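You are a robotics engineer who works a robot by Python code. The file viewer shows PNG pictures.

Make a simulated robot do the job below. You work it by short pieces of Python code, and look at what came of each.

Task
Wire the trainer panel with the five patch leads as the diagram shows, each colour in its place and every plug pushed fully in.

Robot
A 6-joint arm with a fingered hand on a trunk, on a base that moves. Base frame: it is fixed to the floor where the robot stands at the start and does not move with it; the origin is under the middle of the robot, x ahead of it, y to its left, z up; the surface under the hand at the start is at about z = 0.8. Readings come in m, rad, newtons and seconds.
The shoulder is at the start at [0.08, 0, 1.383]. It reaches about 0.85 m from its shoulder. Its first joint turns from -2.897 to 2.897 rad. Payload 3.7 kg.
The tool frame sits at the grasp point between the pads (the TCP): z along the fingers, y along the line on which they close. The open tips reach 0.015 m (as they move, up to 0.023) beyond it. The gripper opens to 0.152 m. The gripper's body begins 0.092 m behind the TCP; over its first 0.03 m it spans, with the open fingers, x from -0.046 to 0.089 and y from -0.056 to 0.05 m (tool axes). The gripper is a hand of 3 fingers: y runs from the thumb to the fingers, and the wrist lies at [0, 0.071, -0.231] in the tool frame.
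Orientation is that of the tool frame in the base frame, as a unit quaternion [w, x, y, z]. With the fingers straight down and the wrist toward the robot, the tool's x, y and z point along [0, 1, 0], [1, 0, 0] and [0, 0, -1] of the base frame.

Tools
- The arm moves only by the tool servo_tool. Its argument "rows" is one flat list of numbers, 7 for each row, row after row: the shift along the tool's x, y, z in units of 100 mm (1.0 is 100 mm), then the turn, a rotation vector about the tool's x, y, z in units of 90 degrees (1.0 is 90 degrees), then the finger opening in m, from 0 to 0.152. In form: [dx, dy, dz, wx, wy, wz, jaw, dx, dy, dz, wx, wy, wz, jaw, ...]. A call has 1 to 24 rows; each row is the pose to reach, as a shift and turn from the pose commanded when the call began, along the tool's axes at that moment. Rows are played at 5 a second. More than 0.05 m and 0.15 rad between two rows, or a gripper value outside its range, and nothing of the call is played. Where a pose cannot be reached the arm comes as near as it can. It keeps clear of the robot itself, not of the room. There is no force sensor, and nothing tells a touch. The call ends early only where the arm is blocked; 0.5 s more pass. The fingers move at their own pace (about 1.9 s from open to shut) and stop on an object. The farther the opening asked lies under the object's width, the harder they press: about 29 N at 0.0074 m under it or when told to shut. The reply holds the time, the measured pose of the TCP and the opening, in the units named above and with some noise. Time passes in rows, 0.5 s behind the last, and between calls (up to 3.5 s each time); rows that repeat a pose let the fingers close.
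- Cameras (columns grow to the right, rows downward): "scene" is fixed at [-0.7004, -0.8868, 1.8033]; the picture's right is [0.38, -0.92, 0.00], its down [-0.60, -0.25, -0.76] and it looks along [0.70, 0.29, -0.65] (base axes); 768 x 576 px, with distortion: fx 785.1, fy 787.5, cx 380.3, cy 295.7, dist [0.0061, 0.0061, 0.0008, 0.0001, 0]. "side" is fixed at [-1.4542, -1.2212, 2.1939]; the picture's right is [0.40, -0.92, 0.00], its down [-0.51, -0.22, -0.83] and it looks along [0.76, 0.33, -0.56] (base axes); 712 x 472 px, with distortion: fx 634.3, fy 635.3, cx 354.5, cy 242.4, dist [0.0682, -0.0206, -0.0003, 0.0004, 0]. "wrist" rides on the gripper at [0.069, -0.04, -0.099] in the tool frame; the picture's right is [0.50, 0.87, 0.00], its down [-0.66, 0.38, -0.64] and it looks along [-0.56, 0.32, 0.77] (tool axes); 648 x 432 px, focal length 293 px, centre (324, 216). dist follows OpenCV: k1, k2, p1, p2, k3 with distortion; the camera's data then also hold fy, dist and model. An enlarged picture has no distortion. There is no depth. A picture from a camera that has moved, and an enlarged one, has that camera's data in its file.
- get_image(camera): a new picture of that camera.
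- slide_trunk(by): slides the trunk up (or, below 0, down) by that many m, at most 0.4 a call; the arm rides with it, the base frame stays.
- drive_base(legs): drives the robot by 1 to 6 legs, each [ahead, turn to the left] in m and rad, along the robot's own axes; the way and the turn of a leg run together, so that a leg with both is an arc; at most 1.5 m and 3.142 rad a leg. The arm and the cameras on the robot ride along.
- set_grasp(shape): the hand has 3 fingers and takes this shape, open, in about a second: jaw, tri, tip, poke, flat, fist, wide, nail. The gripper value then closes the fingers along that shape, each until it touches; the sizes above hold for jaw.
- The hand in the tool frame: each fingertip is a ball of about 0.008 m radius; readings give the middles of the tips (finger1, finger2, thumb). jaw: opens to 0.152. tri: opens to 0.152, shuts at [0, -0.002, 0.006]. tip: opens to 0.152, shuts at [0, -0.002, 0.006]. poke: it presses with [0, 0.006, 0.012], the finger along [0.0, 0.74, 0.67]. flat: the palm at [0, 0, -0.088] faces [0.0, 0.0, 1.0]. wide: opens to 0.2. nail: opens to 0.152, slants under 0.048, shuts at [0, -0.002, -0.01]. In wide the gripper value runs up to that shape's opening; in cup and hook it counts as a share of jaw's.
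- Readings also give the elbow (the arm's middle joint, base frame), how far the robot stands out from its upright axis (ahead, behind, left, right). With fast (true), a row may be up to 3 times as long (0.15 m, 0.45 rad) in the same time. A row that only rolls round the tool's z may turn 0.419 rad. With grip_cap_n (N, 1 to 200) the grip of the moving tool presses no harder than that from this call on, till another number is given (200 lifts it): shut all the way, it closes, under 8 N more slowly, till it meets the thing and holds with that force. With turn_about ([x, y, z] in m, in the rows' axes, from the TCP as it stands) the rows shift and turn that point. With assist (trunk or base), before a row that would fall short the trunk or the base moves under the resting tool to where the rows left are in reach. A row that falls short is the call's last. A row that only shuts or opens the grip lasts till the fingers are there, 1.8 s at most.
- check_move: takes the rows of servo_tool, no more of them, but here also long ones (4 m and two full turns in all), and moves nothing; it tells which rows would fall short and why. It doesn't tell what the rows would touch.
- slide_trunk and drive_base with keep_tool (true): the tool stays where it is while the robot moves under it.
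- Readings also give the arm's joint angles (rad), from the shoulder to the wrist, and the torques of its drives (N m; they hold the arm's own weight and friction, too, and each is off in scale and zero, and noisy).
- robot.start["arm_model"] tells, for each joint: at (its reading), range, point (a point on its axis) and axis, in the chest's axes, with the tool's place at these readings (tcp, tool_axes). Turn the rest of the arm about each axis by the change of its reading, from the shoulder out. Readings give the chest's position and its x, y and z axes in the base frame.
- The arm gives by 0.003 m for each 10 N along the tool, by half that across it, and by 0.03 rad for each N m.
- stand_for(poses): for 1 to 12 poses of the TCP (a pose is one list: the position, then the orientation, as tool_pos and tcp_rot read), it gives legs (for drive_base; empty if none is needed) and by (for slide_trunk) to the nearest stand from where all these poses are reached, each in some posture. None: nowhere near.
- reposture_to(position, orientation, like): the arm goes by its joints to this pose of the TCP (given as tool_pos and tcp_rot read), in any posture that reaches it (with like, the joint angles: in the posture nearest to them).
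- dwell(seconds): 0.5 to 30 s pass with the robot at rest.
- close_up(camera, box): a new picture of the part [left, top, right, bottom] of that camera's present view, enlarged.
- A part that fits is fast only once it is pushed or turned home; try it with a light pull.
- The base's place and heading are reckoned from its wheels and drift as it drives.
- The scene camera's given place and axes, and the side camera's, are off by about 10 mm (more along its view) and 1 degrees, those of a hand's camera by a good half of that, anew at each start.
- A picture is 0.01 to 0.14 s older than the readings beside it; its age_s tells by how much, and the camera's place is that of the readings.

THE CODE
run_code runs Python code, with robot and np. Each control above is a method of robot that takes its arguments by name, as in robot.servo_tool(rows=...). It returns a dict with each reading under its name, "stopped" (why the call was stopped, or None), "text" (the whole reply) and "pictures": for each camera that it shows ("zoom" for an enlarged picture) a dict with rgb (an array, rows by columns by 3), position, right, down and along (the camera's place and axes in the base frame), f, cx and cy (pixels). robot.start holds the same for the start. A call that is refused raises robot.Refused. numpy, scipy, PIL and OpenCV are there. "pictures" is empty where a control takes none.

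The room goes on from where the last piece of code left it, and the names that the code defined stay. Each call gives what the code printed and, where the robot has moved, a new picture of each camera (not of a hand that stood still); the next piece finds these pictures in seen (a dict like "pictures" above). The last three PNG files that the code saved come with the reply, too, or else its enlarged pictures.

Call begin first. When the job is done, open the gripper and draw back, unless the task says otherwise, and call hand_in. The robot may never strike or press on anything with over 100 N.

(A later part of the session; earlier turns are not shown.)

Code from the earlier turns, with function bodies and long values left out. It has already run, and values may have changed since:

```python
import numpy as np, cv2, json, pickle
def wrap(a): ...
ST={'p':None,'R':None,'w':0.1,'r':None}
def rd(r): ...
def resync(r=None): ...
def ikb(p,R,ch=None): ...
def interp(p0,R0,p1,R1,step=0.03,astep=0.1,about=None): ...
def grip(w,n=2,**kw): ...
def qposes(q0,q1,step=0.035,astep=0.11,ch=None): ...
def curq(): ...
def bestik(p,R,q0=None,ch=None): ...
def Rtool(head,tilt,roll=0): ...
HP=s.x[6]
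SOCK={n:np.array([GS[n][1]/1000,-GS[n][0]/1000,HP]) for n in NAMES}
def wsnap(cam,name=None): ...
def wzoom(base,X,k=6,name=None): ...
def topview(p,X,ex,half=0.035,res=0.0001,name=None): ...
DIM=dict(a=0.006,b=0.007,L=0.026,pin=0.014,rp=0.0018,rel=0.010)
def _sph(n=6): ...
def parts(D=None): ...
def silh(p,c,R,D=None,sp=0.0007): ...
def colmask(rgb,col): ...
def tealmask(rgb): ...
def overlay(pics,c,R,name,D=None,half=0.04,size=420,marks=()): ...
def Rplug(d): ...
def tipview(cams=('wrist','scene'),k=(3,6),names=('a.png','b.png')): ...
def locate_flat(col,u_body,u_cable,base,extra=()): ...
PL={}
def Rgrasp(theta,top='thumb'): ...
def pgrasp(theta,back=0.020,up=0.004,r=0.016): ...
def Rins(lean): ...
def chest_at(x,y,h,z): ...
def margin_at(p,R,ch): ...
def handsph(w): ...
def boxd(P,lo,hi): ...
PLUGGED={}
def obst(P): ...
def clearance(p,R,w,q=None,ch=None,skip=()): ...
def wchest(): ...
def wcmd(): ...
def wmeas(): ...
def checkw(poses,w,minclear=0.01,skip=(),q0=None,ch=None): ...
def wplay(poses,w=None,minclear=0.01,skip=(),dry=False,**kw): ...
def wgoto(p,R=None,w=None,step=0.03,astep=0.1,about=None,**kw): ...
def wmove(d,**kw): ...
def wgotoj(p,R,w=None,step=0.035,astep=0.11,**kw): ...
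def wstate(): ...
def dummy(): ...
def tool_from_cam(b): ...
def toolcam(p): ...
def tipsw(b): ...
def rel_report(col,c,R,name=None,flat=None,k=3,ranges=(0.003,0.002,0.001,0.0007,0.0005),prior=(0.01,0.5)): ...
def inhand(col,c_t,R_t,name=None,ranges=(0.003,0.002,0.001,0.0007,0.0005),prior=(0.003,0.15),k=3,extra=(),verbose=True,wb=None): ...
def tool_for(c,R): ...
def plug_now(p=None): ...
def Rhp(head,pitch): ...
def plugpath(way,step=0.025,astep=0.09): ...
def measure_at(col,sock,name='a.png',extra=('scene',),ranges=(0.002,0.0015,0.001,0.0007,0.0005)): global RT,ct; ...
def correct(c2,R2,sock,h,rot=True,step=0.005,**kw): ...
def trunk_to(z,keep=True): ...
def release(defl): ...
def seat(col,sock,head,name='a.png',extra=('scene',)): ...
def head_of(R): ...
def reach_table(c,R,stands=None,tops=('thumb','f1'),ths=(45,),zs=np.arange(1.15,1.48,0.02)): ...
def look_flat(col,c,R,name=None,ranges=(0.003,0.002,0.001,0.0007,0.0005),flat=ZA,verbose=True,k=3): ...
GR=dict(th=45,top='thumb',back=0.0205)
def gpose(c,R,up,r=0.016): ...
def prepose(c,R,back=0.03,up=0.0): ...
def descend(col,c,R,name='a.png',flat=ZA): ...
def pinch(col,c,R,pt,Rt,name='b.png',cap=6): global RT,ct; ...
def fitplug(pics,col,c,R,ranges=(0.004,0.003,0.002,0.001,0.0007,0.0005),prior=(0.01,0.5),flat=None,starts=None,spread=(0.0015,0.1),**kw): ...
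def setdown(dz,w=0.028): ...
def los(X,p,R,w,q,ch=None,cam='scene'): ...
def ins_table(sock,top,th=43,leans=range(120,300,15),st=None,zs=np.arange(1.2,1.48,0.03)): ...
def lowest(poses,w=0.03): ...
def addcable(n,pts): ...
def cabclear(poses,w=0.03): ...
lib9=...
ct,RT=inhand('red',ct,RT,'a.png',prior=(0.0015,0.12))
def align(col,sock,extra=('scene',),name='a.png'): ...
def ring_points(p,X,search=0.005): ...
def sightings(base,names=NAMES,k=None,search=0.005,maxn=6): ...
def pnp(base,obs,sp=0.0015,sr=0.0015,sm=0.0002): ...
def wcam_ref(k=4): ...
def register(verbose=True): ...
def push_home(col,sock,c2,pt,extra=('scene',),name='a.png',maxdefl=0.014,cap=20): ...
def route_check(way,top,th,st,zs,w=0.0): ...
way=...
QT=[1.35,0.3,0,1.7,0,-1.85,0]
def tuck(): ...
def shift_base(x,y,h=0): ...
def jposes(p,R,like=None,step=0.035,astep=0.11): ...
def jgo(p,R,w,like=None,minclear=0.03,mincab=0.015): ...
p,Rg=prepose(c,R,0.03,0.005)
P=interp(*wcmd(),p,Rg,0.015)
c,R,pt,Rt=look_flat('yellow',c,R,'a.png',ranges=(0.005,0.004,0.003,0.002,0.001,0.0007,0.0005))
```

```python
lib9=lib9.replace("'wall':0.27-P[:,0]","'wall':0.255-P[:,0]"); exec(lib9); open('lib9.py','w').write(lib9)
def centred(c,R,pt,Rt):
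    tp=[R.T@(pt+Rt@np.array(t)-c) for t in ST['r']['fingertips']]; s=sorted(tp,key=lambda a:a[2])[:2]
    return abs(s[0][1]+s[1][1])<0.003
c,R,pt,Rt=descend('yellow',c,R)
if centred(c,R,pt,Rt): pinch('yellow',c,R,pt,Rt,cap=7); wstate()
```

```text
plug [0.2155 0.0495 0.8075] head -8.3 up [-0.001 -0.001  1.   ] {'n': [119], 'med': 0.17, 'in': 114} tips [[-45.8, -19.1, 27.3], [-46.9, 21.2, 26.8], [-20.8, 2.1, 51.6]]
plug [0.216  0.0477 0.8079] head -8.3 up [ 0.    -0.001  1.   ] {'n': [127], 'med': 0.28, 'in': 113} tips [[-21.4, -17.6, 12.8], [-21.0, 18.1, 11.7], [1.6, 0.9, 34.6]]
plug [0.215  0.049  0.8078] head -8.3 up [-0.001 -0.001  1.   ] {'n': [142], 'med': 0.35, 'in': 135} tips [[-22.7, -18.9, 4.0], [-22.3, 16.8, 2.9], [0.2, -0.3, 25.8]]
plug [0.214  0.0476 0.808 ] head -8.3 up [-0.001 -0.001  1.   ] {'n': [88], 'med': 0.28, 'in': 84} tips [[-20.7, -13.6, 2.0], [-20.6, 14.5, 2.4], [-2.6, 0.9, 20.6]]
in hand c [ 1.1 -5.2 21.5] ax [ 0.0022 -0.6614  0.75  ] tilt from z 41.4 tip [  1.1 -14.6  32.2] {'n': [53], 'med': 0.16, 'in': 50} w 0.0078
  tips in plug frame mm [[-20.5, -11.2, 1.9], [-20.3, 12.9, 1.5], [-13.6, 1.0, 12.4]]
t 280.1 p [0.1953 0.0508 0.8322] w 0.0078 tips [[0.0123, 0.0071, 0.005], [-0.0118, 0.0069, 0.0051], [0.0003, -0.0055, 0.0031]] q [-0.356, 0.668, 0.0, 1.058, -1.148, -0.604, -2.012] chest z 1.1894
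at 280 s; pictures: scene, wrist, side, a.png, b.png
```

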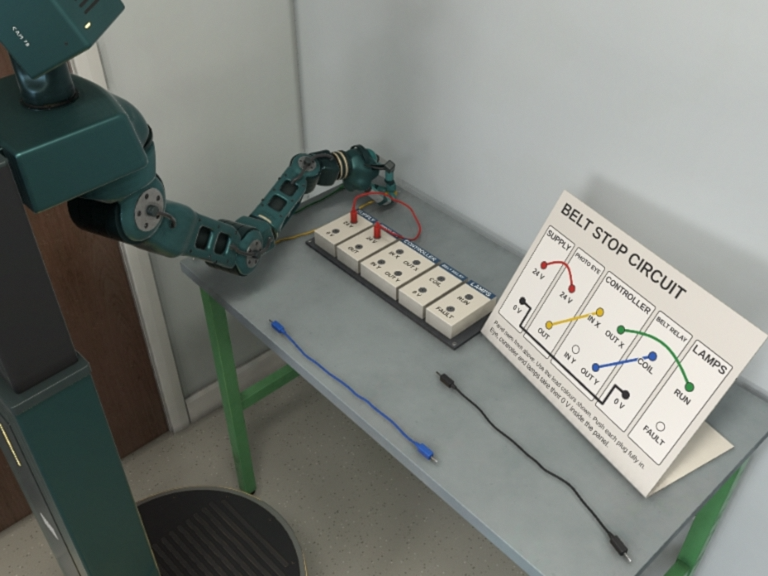

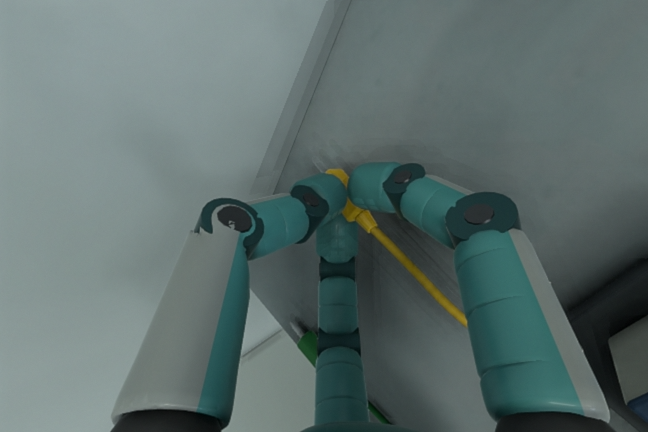

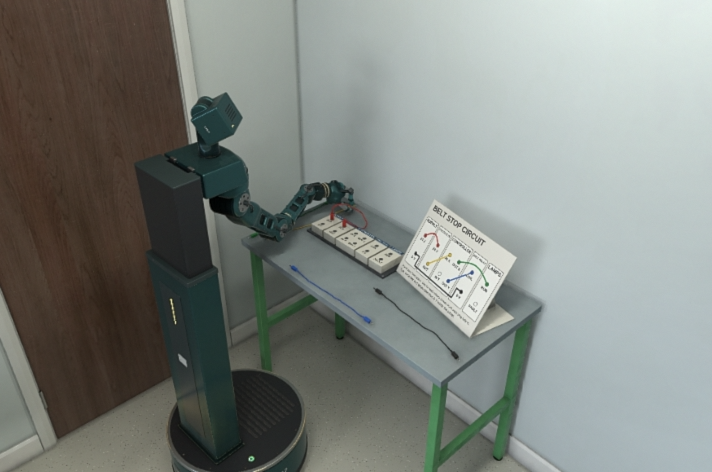

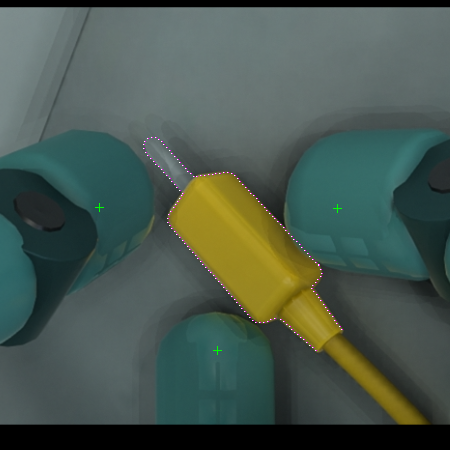

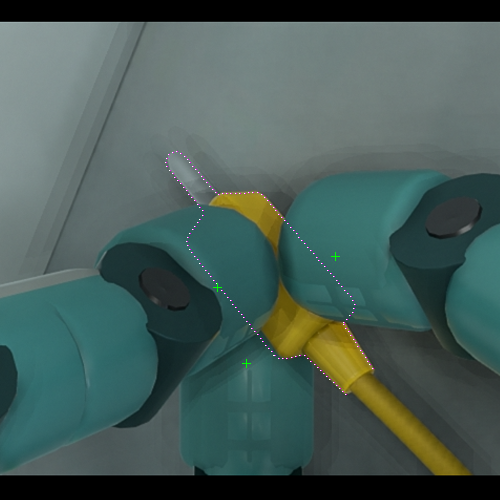

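```python
def dry_route(way,zs):
    c0,C0=wchest(); p0,R0=wcmd(); q=curq(); ok=True; zprev=c0[2]
    for (c,R),z in zip(way,zs):
        p1,R1=tool_for(c,R); ch=(np.r_[c0[:2],z],C0); poses=[(p0,R0)]+interp(p0,R0,p1,R1,0.02,0.08,about=ct)
        s=ikb(p0,R0,ch)
        if not s: print('reach at start',z); return False
        q=min(s,key=lambda a:np.abs(a[0]-q).sum())[0]; k=checkw(poses,0.0,q0=q,ch=ch,skip=('tip','dip'),minclear=0.002)
        if 'q' not in k: print(k); return False
        q=k['q']; ok&=k['ok']; print(np.round(c,2),z,'m',k['margin'],'sl',k['slack'],'j',k['jump'],k['clear'],np.round(q,1),cabclear(poses,0.0)); p0,R0=p1,R1
    return ok
def fly(way,zs,step=0.02,astep=0.08):
    i=0
    while i<len(way):
        j=i
        while j<len(way) and zs[j]==zs[i]: j+=1
        trunk_to(zs[i]); wplay(plugpath(way[i:j],step,astep),skip=('tip','dip'),minclear=0.002); i=j
way=[([0.19,0.065,0.88],Rhp(-8,3)),([0.11,0.09,0.96],Rhp(-15,8)),([0.0,0.06,1.0],Rhp(-45,8)),([-0.10,-0.06,0.96],Rhp(-80,8)),([-0.135,-0.2,0.87],Rhp(-88,10)),([-0.135,-0.38,0.86],Rhp(-90,15)),([-0.09,-0.26,0.885],Rhp(-110,55)),([-0.02,-0.17,0.90],Rhp(-150,88)),(SOCK['inx']+[0,0,0.05],Rhp(-175,90)),(SOCK['inx']+[0,0,0.022],Rhp(-175,90))]
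zs=[1.19,1.25,1.36,1.46,1.46,1.46,1.46,1.46,1.43,1.43]
if dry_route(way,zs):
    fly(way[:4],zs[:4]); ct,RT=inhand('yellow',ct,RT,'a.png',prior=(0.0015,0.12))
else: dummy()
```

```text
[0.19 0.06 0.88] 1.19 m 0.72 sl 0.048 j 0.08 (0.0274, 'f2mid', 'table') [-0.4  0.6  0.   1.3 -1.  -0.7 -2.3] (0.03, 'palm', 'red')
[0.11 0.09 0.96] 1.25 m 0.64 sl 0.061 j 0.1 (0.0545, 'f1pip', 'plug_sup24') [-0.6  0.6  0.   1.6 -1.  -1.1 -2.4] (0.042, 'f1pip', 'red')
[0.   0.06 1.  ] 1.36 m 0.36 sl 0.081 j 0.11 (0.105, 'f1mid', 'plug_sup24') [-0.8  0.5  0.   1.4 -1.4 -1.6 -1.9] (0.086, 'f1dip', 'red')
[-0.1  -0.06  0.96] 1.46 m -0.04 sl 0.041 j 0.06 (0.1302, 'f2mid', 'panel') [-0.6  0.5  0.   1.  -1.3 -2.  -1.4] (0.121, 'f2tip', 'red')
[-0.14 -0.2   0.87] 1.46 m -0.04 sl 0.037 j 0.04 (0.0693, 'f2pip', 'panel') [-0.3  0.3  0.   0.9 -1.3 -1.8 -1.2] (0.13, 'f2pip', 'red')
[-0.14 -0.38  0.86] 1.46 m 0.19 sl 0.037 j 0.06 (0.0646, 'f2pip', 'panel') [ 0.2  0.2  0.   1.1 -1.3 -1.3 -1.4] (0.143, 'f2pip', 'red')
[-0.09 -0.26  0.88] 1.46 m 0.29 sl 0.052 j 0.09 (0.0646, 'f2pip', 'panel') [ 0.3  0.4  0.   1.3 -0.6 -1.7 -1.6] (0.201, 'f2mid', 'red')
[-0.02 -0.17  0.9 ] 1.46 m 0.22 sl 0.085 j 0.07 (0.0704, 'thmid', 'panel') [ 0.3  0.3  0.   1.5 -0.  -1.7 -0.8] (0.113, 'f1tip', 'red')
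[ 0.05 -0.14  0.89] 1.43 m 0.17 sl 0.094 j 0.11 (0.0547, 'thmid', 'panel') [ 0.1  0.4  0.   1.4  0.  -1.7 -0.2] (0.055, 'f1tip', 'red')
[ 0.05 -0.14  0.87] 1.43 m 0.29 sl 0.078 j 0.06 (0.0267, 'thmid', 'panel') [ 0.1  0.4  0.   1.3  0.  -1.6 -0.2] (0.039, 'f1dip', 'red')
at 280 s; pictures: z.png
```

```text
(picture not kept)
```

```python
way[3]=([-0.10,-0.06,0.96],Rhp(-66,5)); way[4]=([-0.135,-0.2,0.87],Rhp(-85,10))
if dry_route(way,zs):
    fly(way[:4],zs[:4]); ct,RT=inhand('yellow',ct,RT,'a.png',prior=(0.0015,0.12))
else: dummy()
```

```text
[0.19 0.06 0.88] 1.19 m 0.72 sl 0.048 j 0.08 (0.0274, 'f2mid', 'table') [-0.4  0.6  0.   1.3 -1.  -0.7 -2.3] (0.03, 'palm', 'red')
[0.11 0.09 0.96] 1.25 m 0.64 sl 0.061 j 0.1 (0.0545, 'f1pip', 'plug_sup24') [-0.6  0.6  0.   1.6 -1.  -1.1 -2.4] (0.042, 'f1pip', 'red')
[0.   0.06 1.  ] 1.36 m 0.36 sl 0.081 j 0.11 (0.105, 'f1mid', 'plug_sup24') [-0.8  0.5  0.   1.4 -1.4 -1.6 -1.9] (0.086, 'f1dip', 'red')
[-0.1  -0.06  0.96] 1.46 m 0.11 sl 0.043 j 0.04 (0.1326, 'f2mid', 'panel') [-0.7  0.3  0.   1.2 -1.4 -1.9 -1.5] (0.122, 'f2tip', 'red')
[-0.14 -0.2   0.87] 1.46 m 0.11 sl 0.044 j 0.05 (0.0719, 'f2pip', 'panel') [-0.3  0.2  0.   1.  -1.3 -1.8 -1.2] (0.138, 'f2pip', 'red')
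[-0.14 -0.38  0.86] 1.46 m 0.22 sl 0.044 j 0.06 (0.0646, 'f2pip', 'panel') [ 0.2  0.2  0.   1.1 -1.3 -1.3 -1.4] (0.146, 'f2pip', 'red')
[-0.09 -0.26  0.88] 1.46 m 0.29 sl 0.052 j 0.09 (0.0646, 'f2pip', 'panel') [ 0.3  0.4  0.   1.3 -0.6 -1.7 -1.6] (0.201, 'f2mid', 'red')
[-0.02 -0.17  0.9 ] 1.46 m 0.22 sl 0.085 j 0.07 (0.0704, 'thmid', 'panel') [ 0.3  0.3  0.   1.5 -0.  -1.7 -0.8] (0.113, 'f1tip', 'red')
[ 0.05 -0.14  0.89] 1.43 m 0.17 sl 0.094 j 0.11 (0.0547, 'thmid', 'panel') [ 0.1  0.4  0.   1.4  0.  -1.7 -0.2] (0.055, 'f1tip', 'red')
[ 0.05 -0.14  0.87] 1.43 m 0.29 sl 0.078 j 0.06 (0.0267, 'thmid', 'panel') [ 0.1  0.4  0.   1.3  0.  -1.6 -0.2] (0.039, 'f1dip', 'red')
in hand c [ 1.1 -4.5 22.8] ax [ 0.054  -0.6798  0.7314] tilt from z 43.0 tip [  1.9 -14.2  33.2] {'n': [71], 'med': 0.1, 'in': 60} w 0.0074
  tips in plug frame mm [[-20.2, -11.9, 4.7], [-21.3, 12.1, 2.6], [-12.6, 2.2, 12.6]]
at 294 s; pictures: scene, wrist, side, a.png
```

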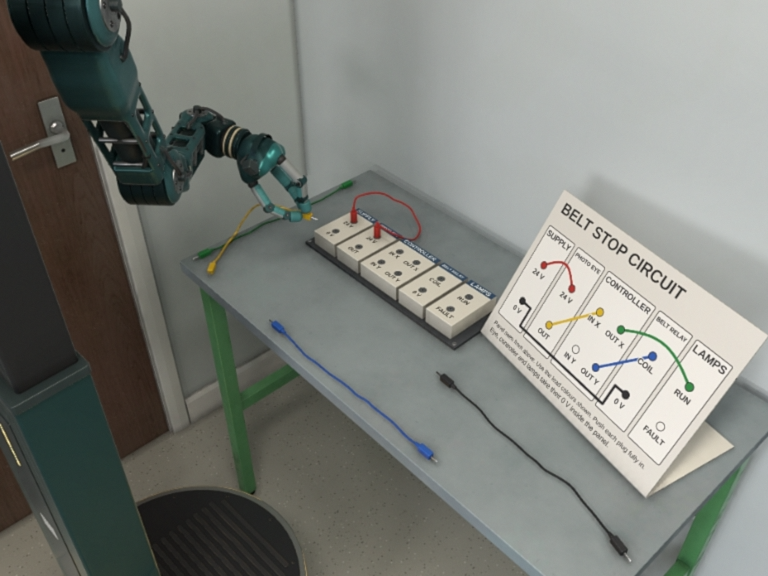

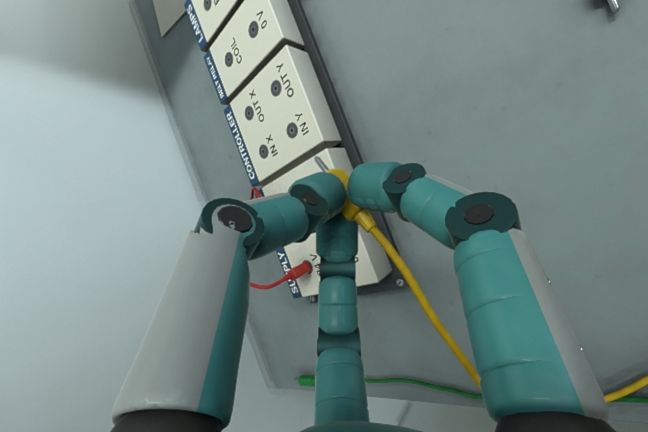

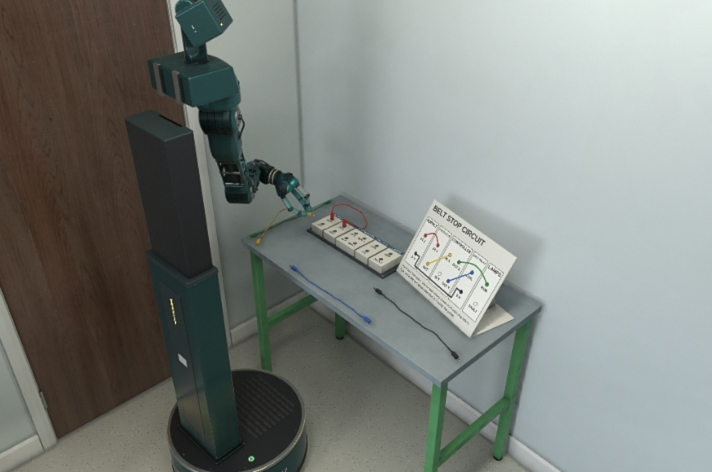

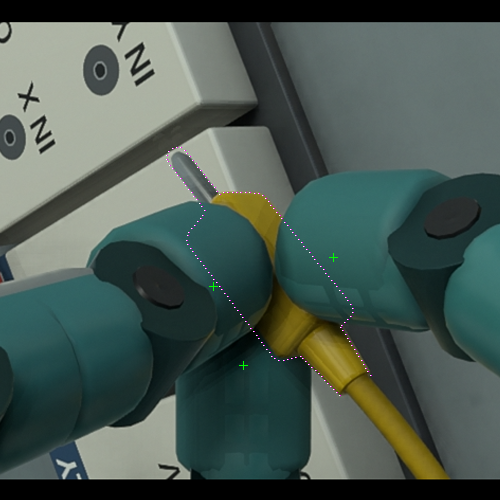

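```python
way2=[([-0.07,-0.2,0.90],Rhp(-78,8)),([-0.075,-0.30,0.88],Rhp(-80,10)),([-0.10,-0.36,0.87],Rhp(-85,15))]
if dry_route(way2,[1.46]*3): fly(way2,[1.46]*3)
sb=wsnap('scene'); z=wzoom(sb,[-0.18,0.02,0.81],4,'a.png')
```

```text
[-0.07 -0.2   0.9 ] 1.46 m 0.11 sl 0.046 j 0.05 (0.0665, 'f2mid', 'panel') [-0.3  0.3  0.   1.  -1.4 -1.6 -1.4] (0.104, 'f2pip', 'red')
[-0.08 -0.3   0.88] 1.46 m 0.4 sl 0.046 j 0.05 (0.0494, 'f2mid', 'panel') [-0.   0.3  0.   1.1 -1.4 -1.4 -1.4] (0.104, 'f2pip', 'red')
[-0.1  -0.36  0.87] 1.46 m 0.64 sl 0.049 j 0.05 (0.0494, 'f2mid', 'panel') [ 0.2  0.2  0.   1.1 -1.3 -1.3 -1.5] (0.17, 'f2prox', 'red')
at 298 s; pictures: scene, wrist, side, a.png
```

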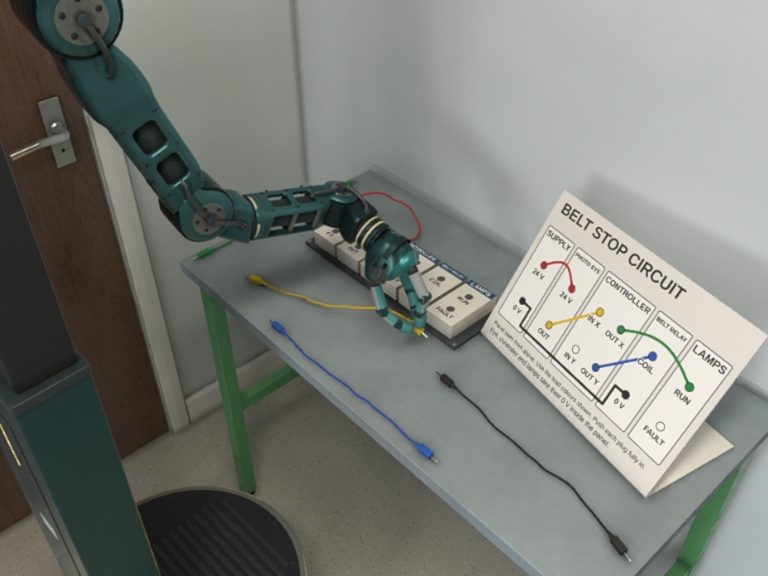

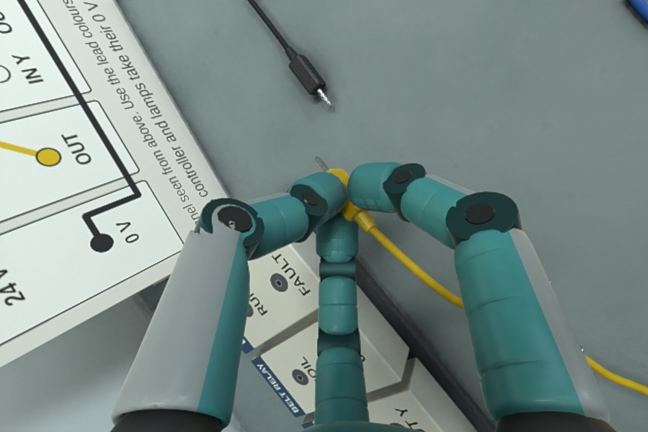

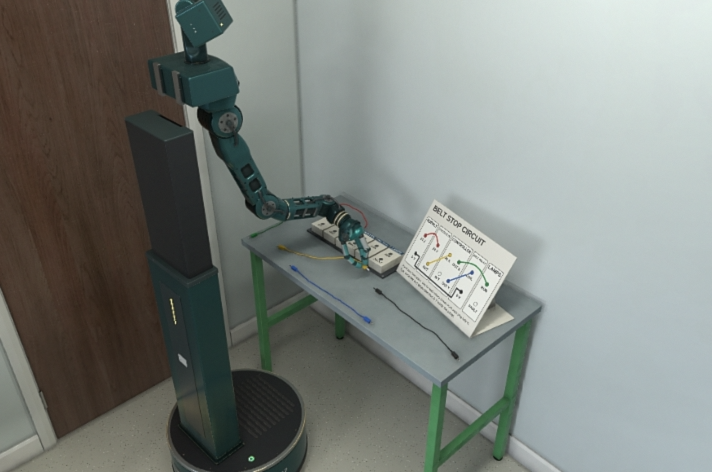

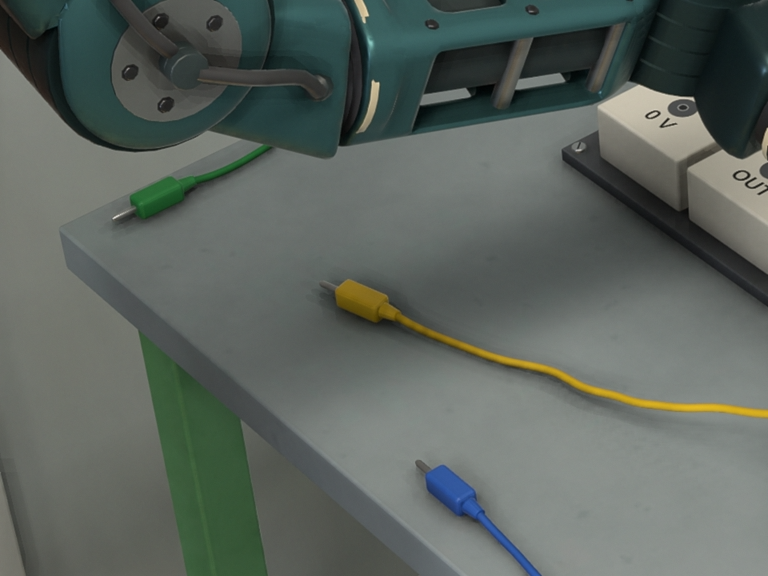

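```python
S=SOCK['inx']; LEAN=-175
way=[([-0.07,-0.27,0.885],Rhp(-110,55)),([-0.01,-0.18,0.895],Rhp(-150,88)),(S+[0,0,0.045],Rhp(LEAN,90)),(S+[0,0,0.023],Rhp(LEAN,90))]; zs=[1.46,1.46,1.44,1.44]
if dry_route(way,zs):
    fly(way[:2],zs[:2]); ct,RT=inhand('yellow',ct,RT,None,prior=(0.0015,0.12)); fly(way[2:],zs[2:])
    c2,R2,pt,Rt=align('yellow','inx')
```

```text
[-0.07 -0.27  0.88] 1.46 m 0.38 sl 0.057 j 0.08 (0.0528, 'f2mid', 'panel') [ 0.3  0.4  0.   1.2 -0.6 -1.6 -1.6] (0.2, 'wrist', 'red')
[-0.01 -0.18  0.9 ] 1.46 m 0.31 sl 0.072 j 0.07 (0.061, 'thmid', 'panel') [ 0.4  0.3  0.   1.4 -0.  -1.6 -0.9] (0.115, 'f1tip', 'red')
[ 0.05 -0.14  0.89] 1.44 m 0.3 sl 0.09 j 0.11 (0.0487, 'thmid', 'panel') [ 0.1  0.3  0.   1.4 -0.  -1.6 -0.3] (0.052, 'f1tip', 'red')
[ 0.05 -0.14  0.87] 1.44 m 0.38 sl 0.077 j 0.05 (0.0267, 'thmid', 'panel') [ 0.1  0.3  0.   1.3 -0.  -1.5 -0.3] (0.039, 'f1dip', 'red')
in hand c [ 0.1 -3.4 24.1] ax [ 0.0176 -0.6287  0.7775] tilt from z 39.0 tip [  0.3 -12.4  35.3] {'n': [63], 'med': 0.14, 'in': 61} w 0.0075
  tips in plug frame mm [[-21.3, -12.4, 4.5], [-21.5, 11.7, 3.4], [-13.9, 1.1, 13.4]]
pnp 6 tip-sock [-0.81  3.51  7.79] face-sock [-1.42  3.63 22.08] ax [ 0.043  -0.0079 -0.999 ] {'n': [75, 37], 'med': 0.22, 'in': 93} ct [ 0.6 -3.1 24.2] tilt 36.5 tool-cmd [-1.6  3.1 -1.1]
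   tq [0.1, 10.26, 0.33, 3.66, 0.08, 0.03, -0.05] w 0.0078
pnp 6 tip-sock [0.95 0.25 3.25] face-sock [ 0.92  0.16 17.55] ax [ 0.0023  0.0058 -1.    ] {'n': [67, 45], 'med': 0.3, 'in': 88} ct [ 0.7 -3.  24.1] tilt 36.3 tool-cmd [-0.7  3.1 -0.9]
   tq [0.02, 11.29, 0.28, 2.87, 0.1, -0.02, -0.05] w 0.0078
pnp 6 tip-sock [-0.06  0.72  2.16] face-sock [-0.03  0.63 16.46] ax [-0.0016  0.0062 -1.    ] {'n': [68, 43], 'med': 0.31, 'in': 87} ct [ 0.6 -2.8 24.3] tilt 36.4 tool-cmd [-1.2  3.8 -1.1]
   tq [-0.48, 10.62, 0.65, 3.06, 0.06, 0.13, 0.05] w 0.0078
pnp 6 tip-sock [-0.62 -0.29  2.11] face-sock [-0.65 -0.35 16.41] ax [ 0.0021  0.004  -1.    ] {'n': [64, 44], 'med': 0.26, 'in': 90} ct [ 0.8 -3.1 23.8] tilt 36.2 tool-cmd [-1.4  3.1 -1.2]
   tq [-0.36, 11.62, 0.13, 2.96, 0.05, 0.08, -0.08] w 0.0078
pnp 6 tip-sock [ 0.06 -0.65  1.95] face-sock [ 0.   -0.7  16.25] ax [ 0.0038  0.0038 -1.    ] {'n': [63, 44], 'med': 0.27, 'in': 84} ct [ 0.6 -2.9 24.2] tilt 36.1 tool-cmd [-1.6  2.8 -1.1]
   tq [0.02, 11.38, 0.48, 3.52, 0.08, 0.04, 0.01] w 0.0078
at 309 s; pictures: scene, wrist, side, a.png
```

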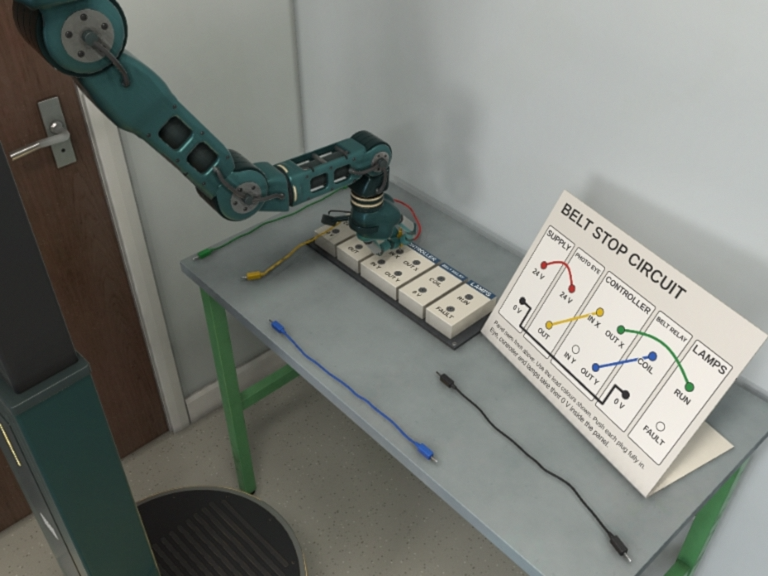

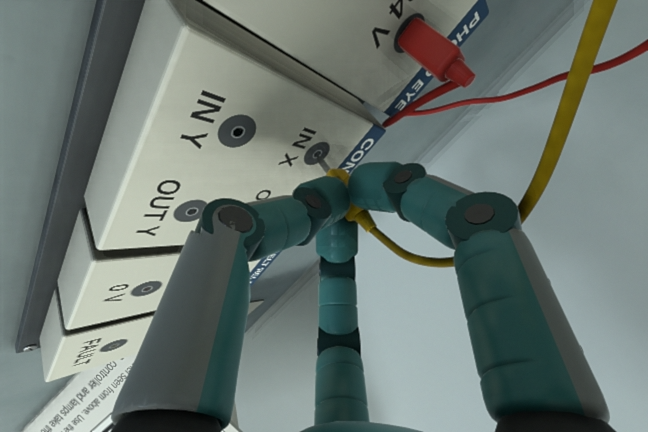

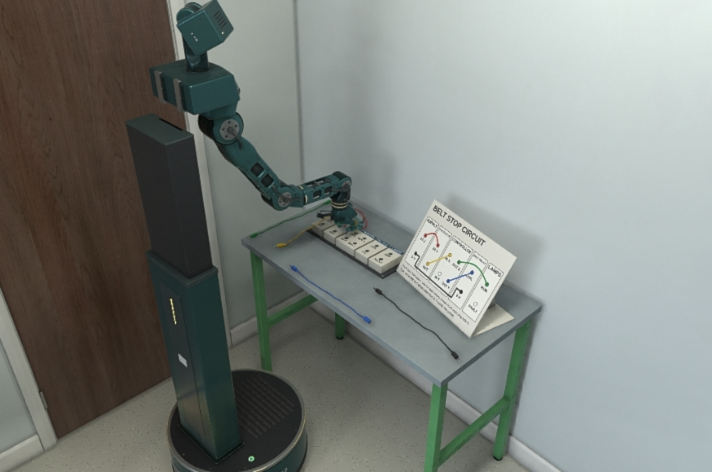

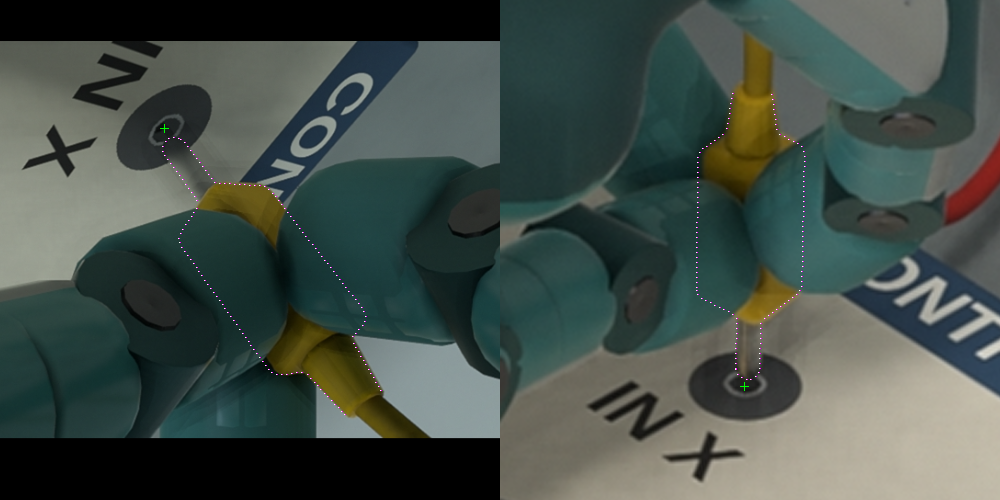

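```python
def enter_and_push(col,sock,c2,R2,pt,extra=('scene',),name='a.png',maxdefl=0.013,cap=20):
    S=SOCK[sock]; base=pt[2]-wcmd()[0][2]; e=c2+R2[:,0]*DIM['pin']-S
    assert np.hypot(*e[:2])<0.0012
    wmove([-e[0]*0.7,-e[1]*0.7,-e[2]-0.0025],step=0.001,minclear=-0.004); c2,R2,pt,Rt=measure_at(col,sock,name,extra)
    if c2[2]-HP>0.0130: print('not entered'); return False,c2,R2,pt,0
    e=c2-S; wmove([-0.6*np.clip(e[0],-0.001,0.001),-0.6*np.clip(e[1],-0.001,0.001),-0.004],step=0.001,minclear=-0.004); c2,R2,pt,Rt=measure_at(col,sock,name,extra)
    if c2[2]-HP>0.0115: print('stuck at the mouth'); return False,c2,R2,pt,0
    ct0=ct.copy(); grip(0.0,2,grip_cap_n=cap); last=c2[2]; ok=False
    for i in range(12):
        e=c2-S; defl=pt[2]-wcmd()[0][2]-base
        if e[2]<0.0009 and defl>0.008 and last-c2[2]<0.0003: print('home',defl); ok=True; break
        if defl>maxdefl or (ct0-ct)@RT[:,0]>0.004: print('limit',defl); break
        last=c2[2]
        wmove([-0.7*np.clip(e[0],-0.001,0.001),-0.7*np.clip(e[1],-0.001,0.001),-0.003 if defl<0.007 else -0.002],step=0.001,minclear=-0.03)
        c2,R2,pt,Rt=measure_at(col,sock,name,extra)
    return ok,c2,R2,pt,defl
ok,c2,R2,pt,defl=enter_and_push('yellow','inx',c2,R2,pt)
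if ok:
    release(defl+0.001); PLUGGED['inx']='yellow'; seat('yellow','inx',LEAN,'b.png')
```

```text
pnp 6 tip-sock [ 0.24  0.02 -2.39] face-sock [ 0.08 -0.13 11.91] ax [ 0.011   0.0107 -0.9999] {'n': [54, 29], 'med': 0.16, 'in': 71} ct [ 0.8 -2.8 24.1] tilt 35.7 tool-cmd [-1.3  2.2 -1.2]
   tq [0.17, 11.0, 0.55, 3.0, 0.08, 0.0, -0.01] w 0.0077
pnp 6 tip-sock [ 0.3   0.03 -4.03] face-sock [-0.25 -0.08 10.26] ax [ 0.0387  0.008  -0.9992] {'n': [50, 23], 'med': 0.16, 'in': 65} ct [ 0.6 -2.1 24.2] tilt 34.3 tool-cmd [-2.4  2.3  0.8]
   tq [0.04, 9.24, 0.2, 2.36, 0.06, -0.14, -0.01] w 0.0077
pnp 6 tip-sock [ 0.03 -0.05 -6.98] face-sock [-0.29 -0.01  7.32] ax [ 0.0226 -0.0025 -0.9997] {'n': [49, 23], 'med': 0.16, 'in': 63} ct [ 0.4 -1.8 23.9] tilt 35.2 tool-cmd [-2.7  2.6  0.5]
   tq [-0.91, 10.48, 0.35, 2.69, 0.1, 0.07, 0.02] w 0.0065
pnp 6 tip-sock [-0.34  0.07 -8.15] face-sock [-0.49  0.14  6.15] ax [ 0.0103 -0.005  -0.9999] {'n': [49, 20], 'med': 0.21, 'in': 62} ct [ 0.4 -2.2 23.3] tilt 36.2 tool-cmd [-2.6  2.8  2. ]
   tq [-0.74, 9.0, 0.16, 1.77, 0.14, -0.17, -0.08] w 0.0076
pnp 6 tip-sock [-0.5   0.01 -9.2 ] face-sock [-0.5   0.06  5.1 ] ax [-0.     -0.0034 -1.    ] {'n': [48, 22], 'med': 0.22, 'in': 63} ct [ 0.5 -2.2 23.1] tilt 36.9 tool-cmd [-2.7  2.8  3.7]
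   tq [-0.61, 7.77, 0.61, 1.06, 0.15, -0.15, -0.05] w 0.0071
pnp 6 tip-sock [ -0.65   0.12 -13.27] face-sock [-0.49  0.08  1.03] ax [-0.0109  0.0031 -0.9999] {'n': [43, 19], 'med': 0.27, 'in': 59} ct [ 0.6 -2.4 23.3] tilt 37.4 tool-cmd [-3.   2.7  3. ]
   tq [-0.35, 9.13, 0.36, 1.2, 0.09, -0.01, -0.03] w 0.007
pnp 5 tip-sock [ -0.76   0.18 -14.03] face-sock [-0.45  0.08  0.27] ax [-0.0217  0.0071 -0.9997] {'n': [46, 19], 'med': 0.29, 'in': 59} ct [ 0.7 -2.7 22.9] tilt 38.1 tool-cmd [-2.9  2.7  5.1]
   tq [0.12, 8.22, 0.33, 1.18, -0.08, -0.09, -0.05] w 0.0077
pnp 5 tip-sock [ -0.68   0.18 -14.08] face-sock [-0.4   0.08  0.21] ax [-0.0195  0.0067 -0.9998] {'n': [45, 18], 'med': 0.33, 'in': 60} ct [ 0.7 -2.5 22.7] tilt 38.2 tool-cmd [-3.3  2.7  7.7]
   tq [-0.56, 6.3, 0.37, 0.15, -0.26, -0.13, 0.13] w 0.0081
home 0.00877407244193007
seat inx [-0.05  0.09  0.24] [-0.0035  0.0013 -1.    ] {'n': [92, 71], 'med': 0.32, 'in': 139} pnp 6
at 325 s; pictures: scene, wrist, side, a.png, b.png
```

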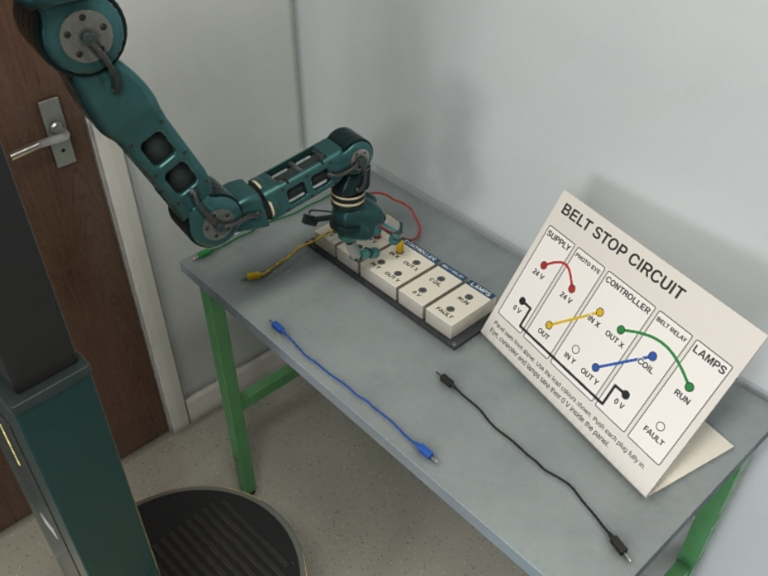

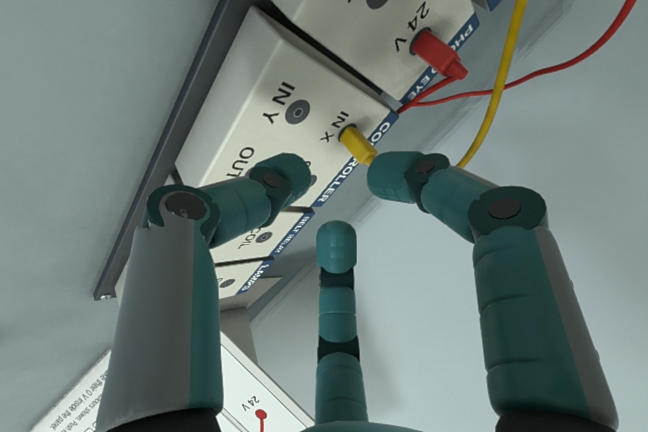

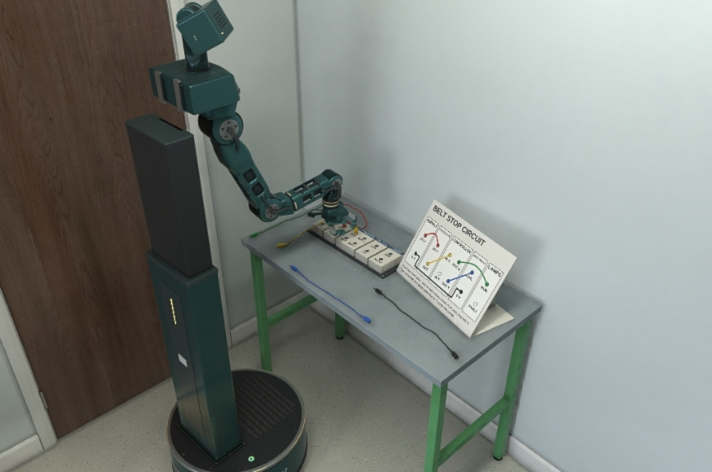

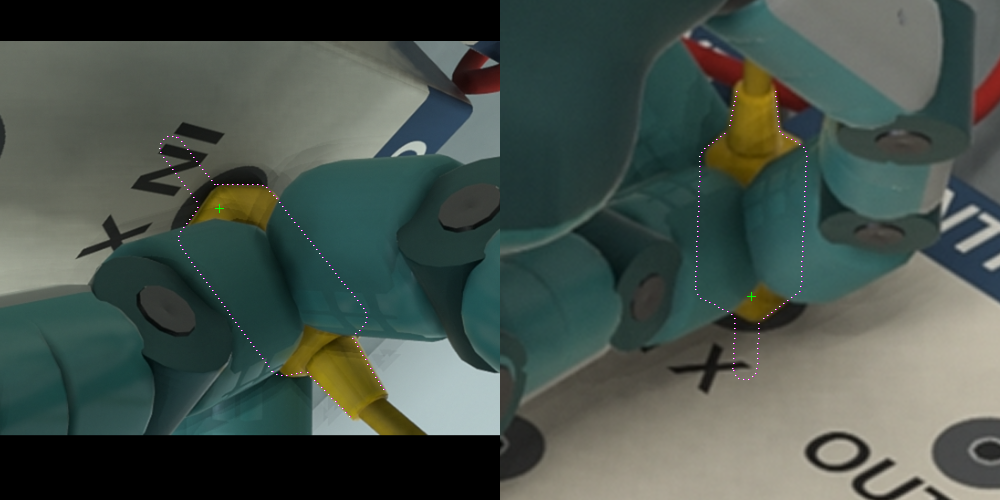

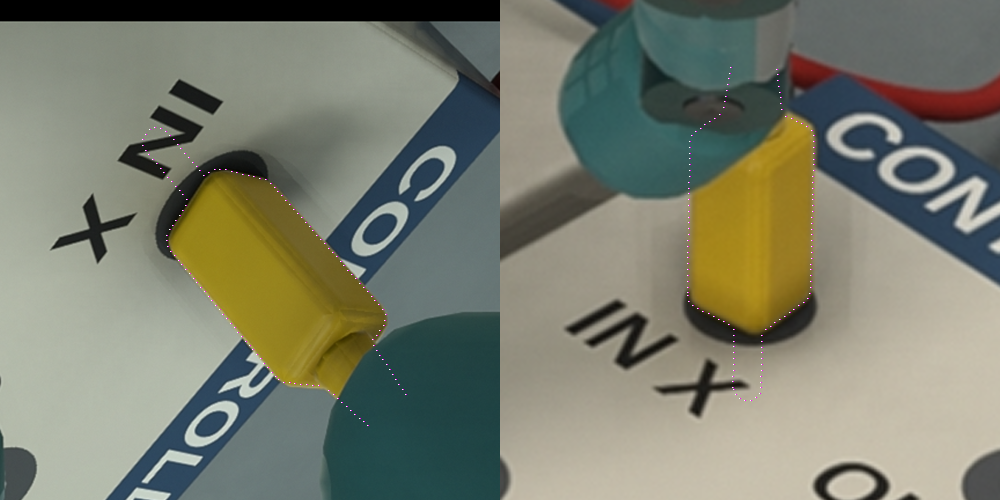

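```python
wmove([-0.03,-0.05,0.02],step=0.015); wgoto([-0.08,-0.30,0.96],Rtool(0,50))
sb=wsnap('scene'); c,R,info,pics=locate_flat('yellow',(253,275),(266,272),sb); print(c,head_of(R),info); PL['yel1']=(c,R); overlay(pics,c,R,'a.png')
z=wzoom(sb,[-0.05,-0.03,0.84],3,'b.png')
reach_table(c,R,[(-0.556,-0.122,3),(-0.555,-0.25,0),(-0.555,-0.35,0),(-0.555,-0.45,0),(-0.555,0.0,0),(-0.555,0.05,20)],ths=(44,))
```

```text
[-0.1997  0.04    0.8075] 152.84771426796013 {'n': [167], 'med': 0.36, 'in': 120}
[-0.56 -0.12  3.  ] thumb44 -0.51@1.29 (0.0121, 'f1mid', 'table') | f144 -0.01@1.39 (0.0121, 'f2mid', 'table')
[-0.56 -0.25  0.  ] thumb44 -0.30@1.25 (0.0121, 'f1mid', 'table') | f144 -0.19@1.31 (0.0121, 'f2mid', 'table')
[-0.56 -0.35  0.  ] thumb44 -0.15@1.17 (0.0121, 'f1mid', 'table') | f144 -0.27@1.19 (0.0121, 'f2mid', 'table')
[-0.56 -0.45  0.  ] thumb44 -9.00@0.00 None | f144 -9.00@0.00 None
[-0.56  0.    0.  ] thumb44 -0.69@1.29 (0.0121, 'f1mid', 'table') | f144 0.08@1.41 (0.0121, 'f2mid', 'table')
[-0.56  0.05 20.  ] thumb44 -0.72@1.27 (0.0121, 'f1mid', 'table') | f144 0.10@1.41 (0.0121, 'f2mid', 'table')
at 328 s; pictures: scene, wrist, side, a.png, b.png
```

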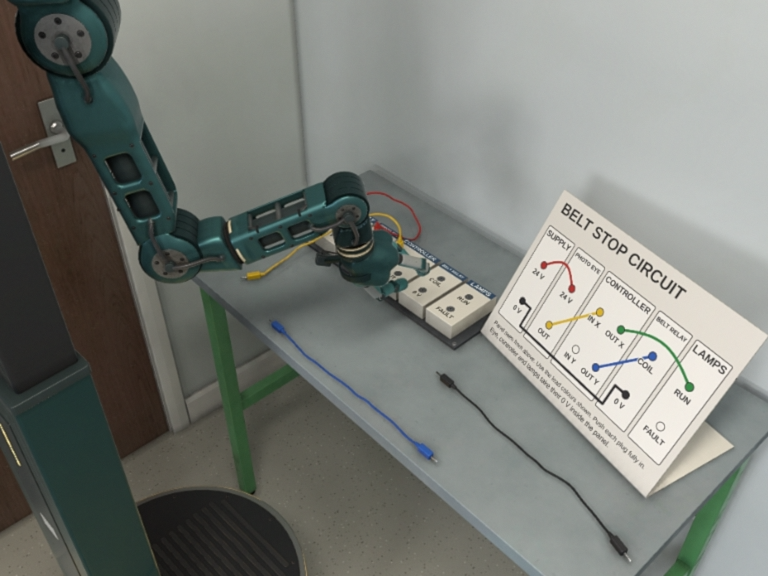

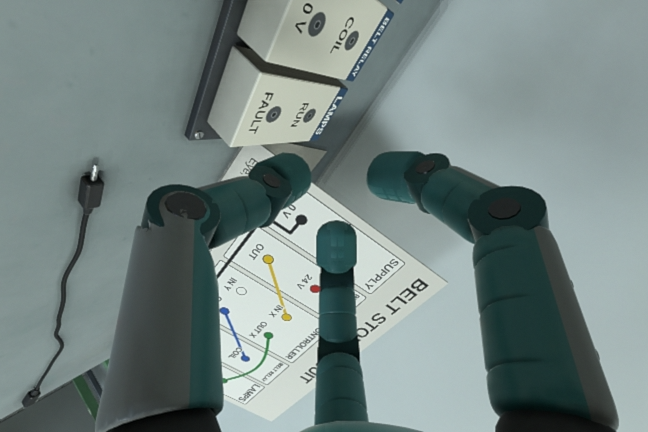

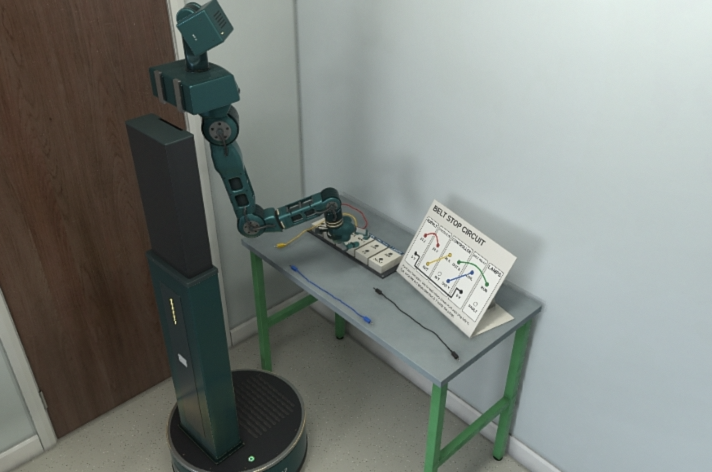

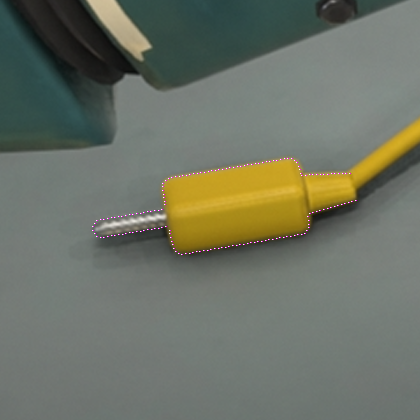

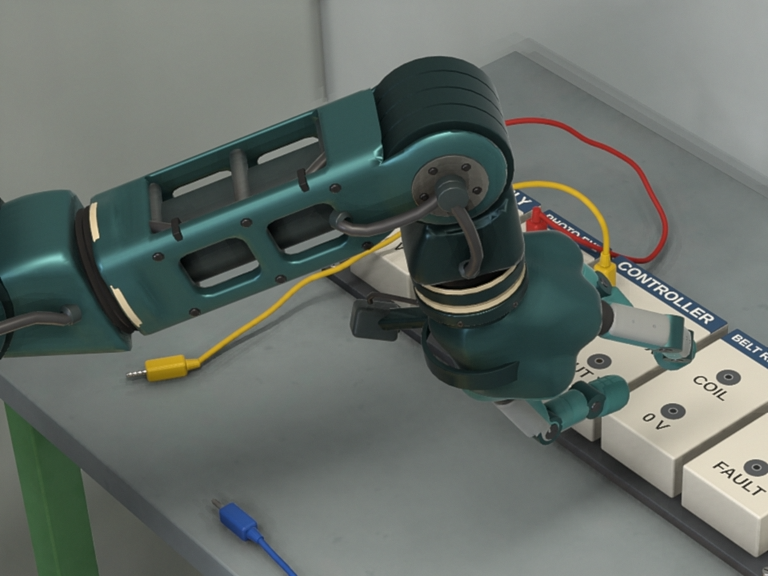

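```python
c0,C0=wchest()
for top in('f1','thumb'):
  for th in (40,35,30):
    for dy in (-12,0,12):
        GR.update(top=top,th=th,dyaw=dy); p,Rg=gpose(c,R,0.002); p2,_=prepose(c,R,0.018,0.01); best=(-9,)
        for z in np.arange(1.25,1.481,0.01):
            ch=(np.r_[c0[:2],z],C0); m,q=margin_at(p,Rg,ch); m=min(m,margin_at(p2,Rg,ch)[0])
            if m>best[0]: best=(round(m,2),round(z,2),np.round(q,2))
        if best[0]>-0.1: print(top,th,dy,best)
dummy()
```

```text
f1 40 -12 (np.float64(0.06), np.float64(1.42), array([-0.23,  0.57,  0.  ,  0.6 , -0.12, -1.82, -1.34]))
f1 40 0 (np.float64(0.08), np.float64(1.41), array([-0.28,  0.61,  0.  ,  0.57, -0.21, -1.8 , -1.48]))
f1 40 12 (np.float64(0.1), np.float64(1.4), array([-0.34,  0.62,  0.  ,  0.59, -0.3 , -1.8 , -1.63]))
f1 35 -12 (np.float64(0.11), np.float64(1.44), array([-0.26,  0.54,  0.  ,  0.61, -0.16, -1.76, -1.27]))
f1 35 0 (np.float64(0.12), np.float64(1.43), array([-0.31,  0.56,  0.  ,  0.62, -0.25, -1.75, -1.42]))
f1 35 12 (np.float64(0.14), np.float64(1.42), array([-0.37,  0.56,  0.  ,  0.66, -0.33, -1.76, -1.57]))
f1 30 -12 (np.float64(0.14), np.float64(1.46), array([-0.3 ,  0.53,  0.  ,  0.59, -0.2 , -1.69, -1.19]))
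f1 30 0 (np.float64(0.17), np.float64(1.45), array([-0.35,  0.53,  0.  ,  0.63, -0.28, -1.7 , -1.34]))
f1 30 12 (np.float64(0.19), np.float64(1.44), array([-0.4 ,  0.51,  0.  ,  0.71, -0.36, -1.7 , -1.5 ]))
at 328 s; pictures: z.png
```

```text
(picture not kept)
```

```python
addcable('yel',[(0.05,-0.141,0.88),(0.05,-0.135,0.91),(0.04,-0.09,0.915),(0.0,-0.04,0.88),(-0.06,0.0,0.84),(-0.16,0.025,0.81)])
GR.update(top='f1',th=38,dyaw=5,back=0.021); p,Rg=prepose(c,R,0.018,0.01)
trunk_to(1.47)
for dz in (0.03,0.05,0.08): print(dz,bestik(p+[0,0,dz],Rg,ch=wchest()))
wgoto([-0.13,-0.22,0.96],Rtool(0,50))
P=jposes(p+[0,0,0.04],Rg); print(cabclear(P),lowest(P),checkw(P,0.03)); dummy()
```

```text
0.03 (array([-0.3017,  0.6524,  0.    ,  0.491 , -0.271 , -1.7276, -1.5206]), np.float64(0.27957493561927516), np.float64(0.004859514252352537))
0.05 (array([-0.3017,  0.578 ,  0.    ,  0.7228, -0.2812, -1.879 , -1.5647]), np.float64(0.12811089456563596), np.float64(0.017620042117978296))
0.08 None
(0.019, 'f2tip', 'yel') 0.8306914958851759 {'ok': True, 'margin': 0.19, 'slack': 0.011, 'jump': 0.07, 'clear': (0.0289, 'thtip', 'table'), 'q': array([-0.3024,  0.6095,  0.    ,  0.6251, -0.2757, -1.8152, -1.545 ])}
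at 330 s; pictures: scene, wrist, side, z.png
```

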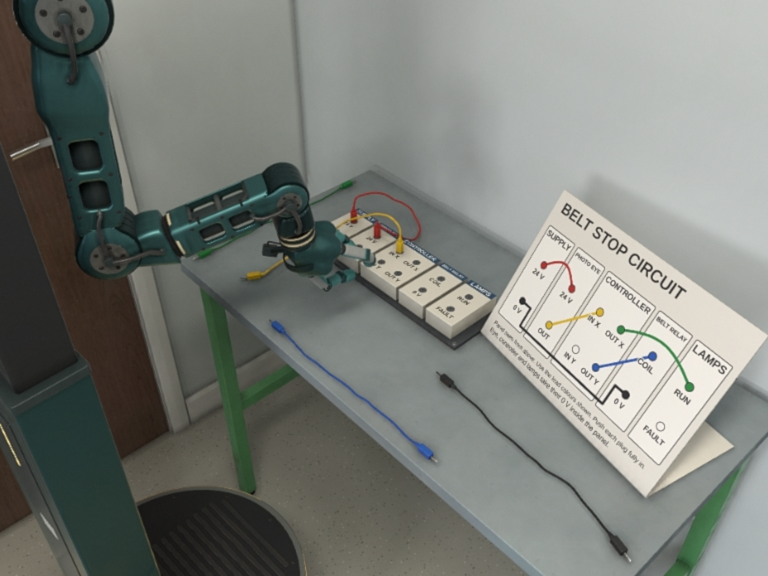

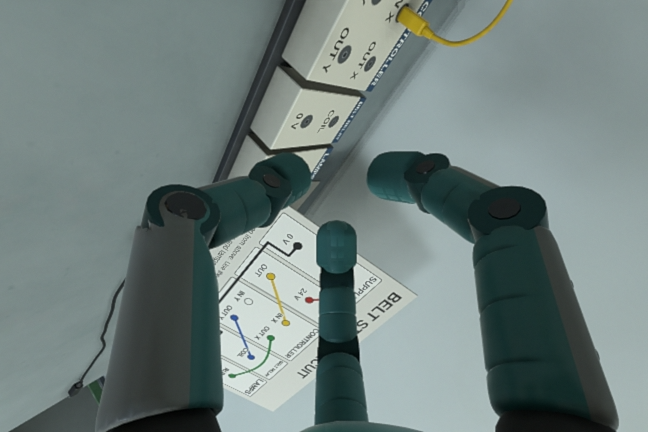

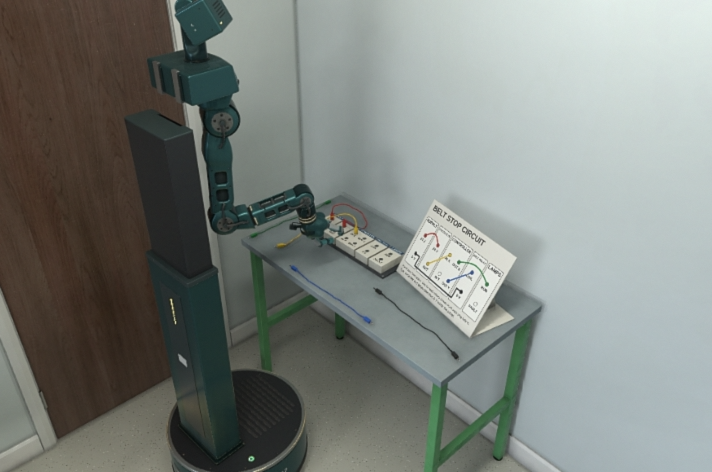

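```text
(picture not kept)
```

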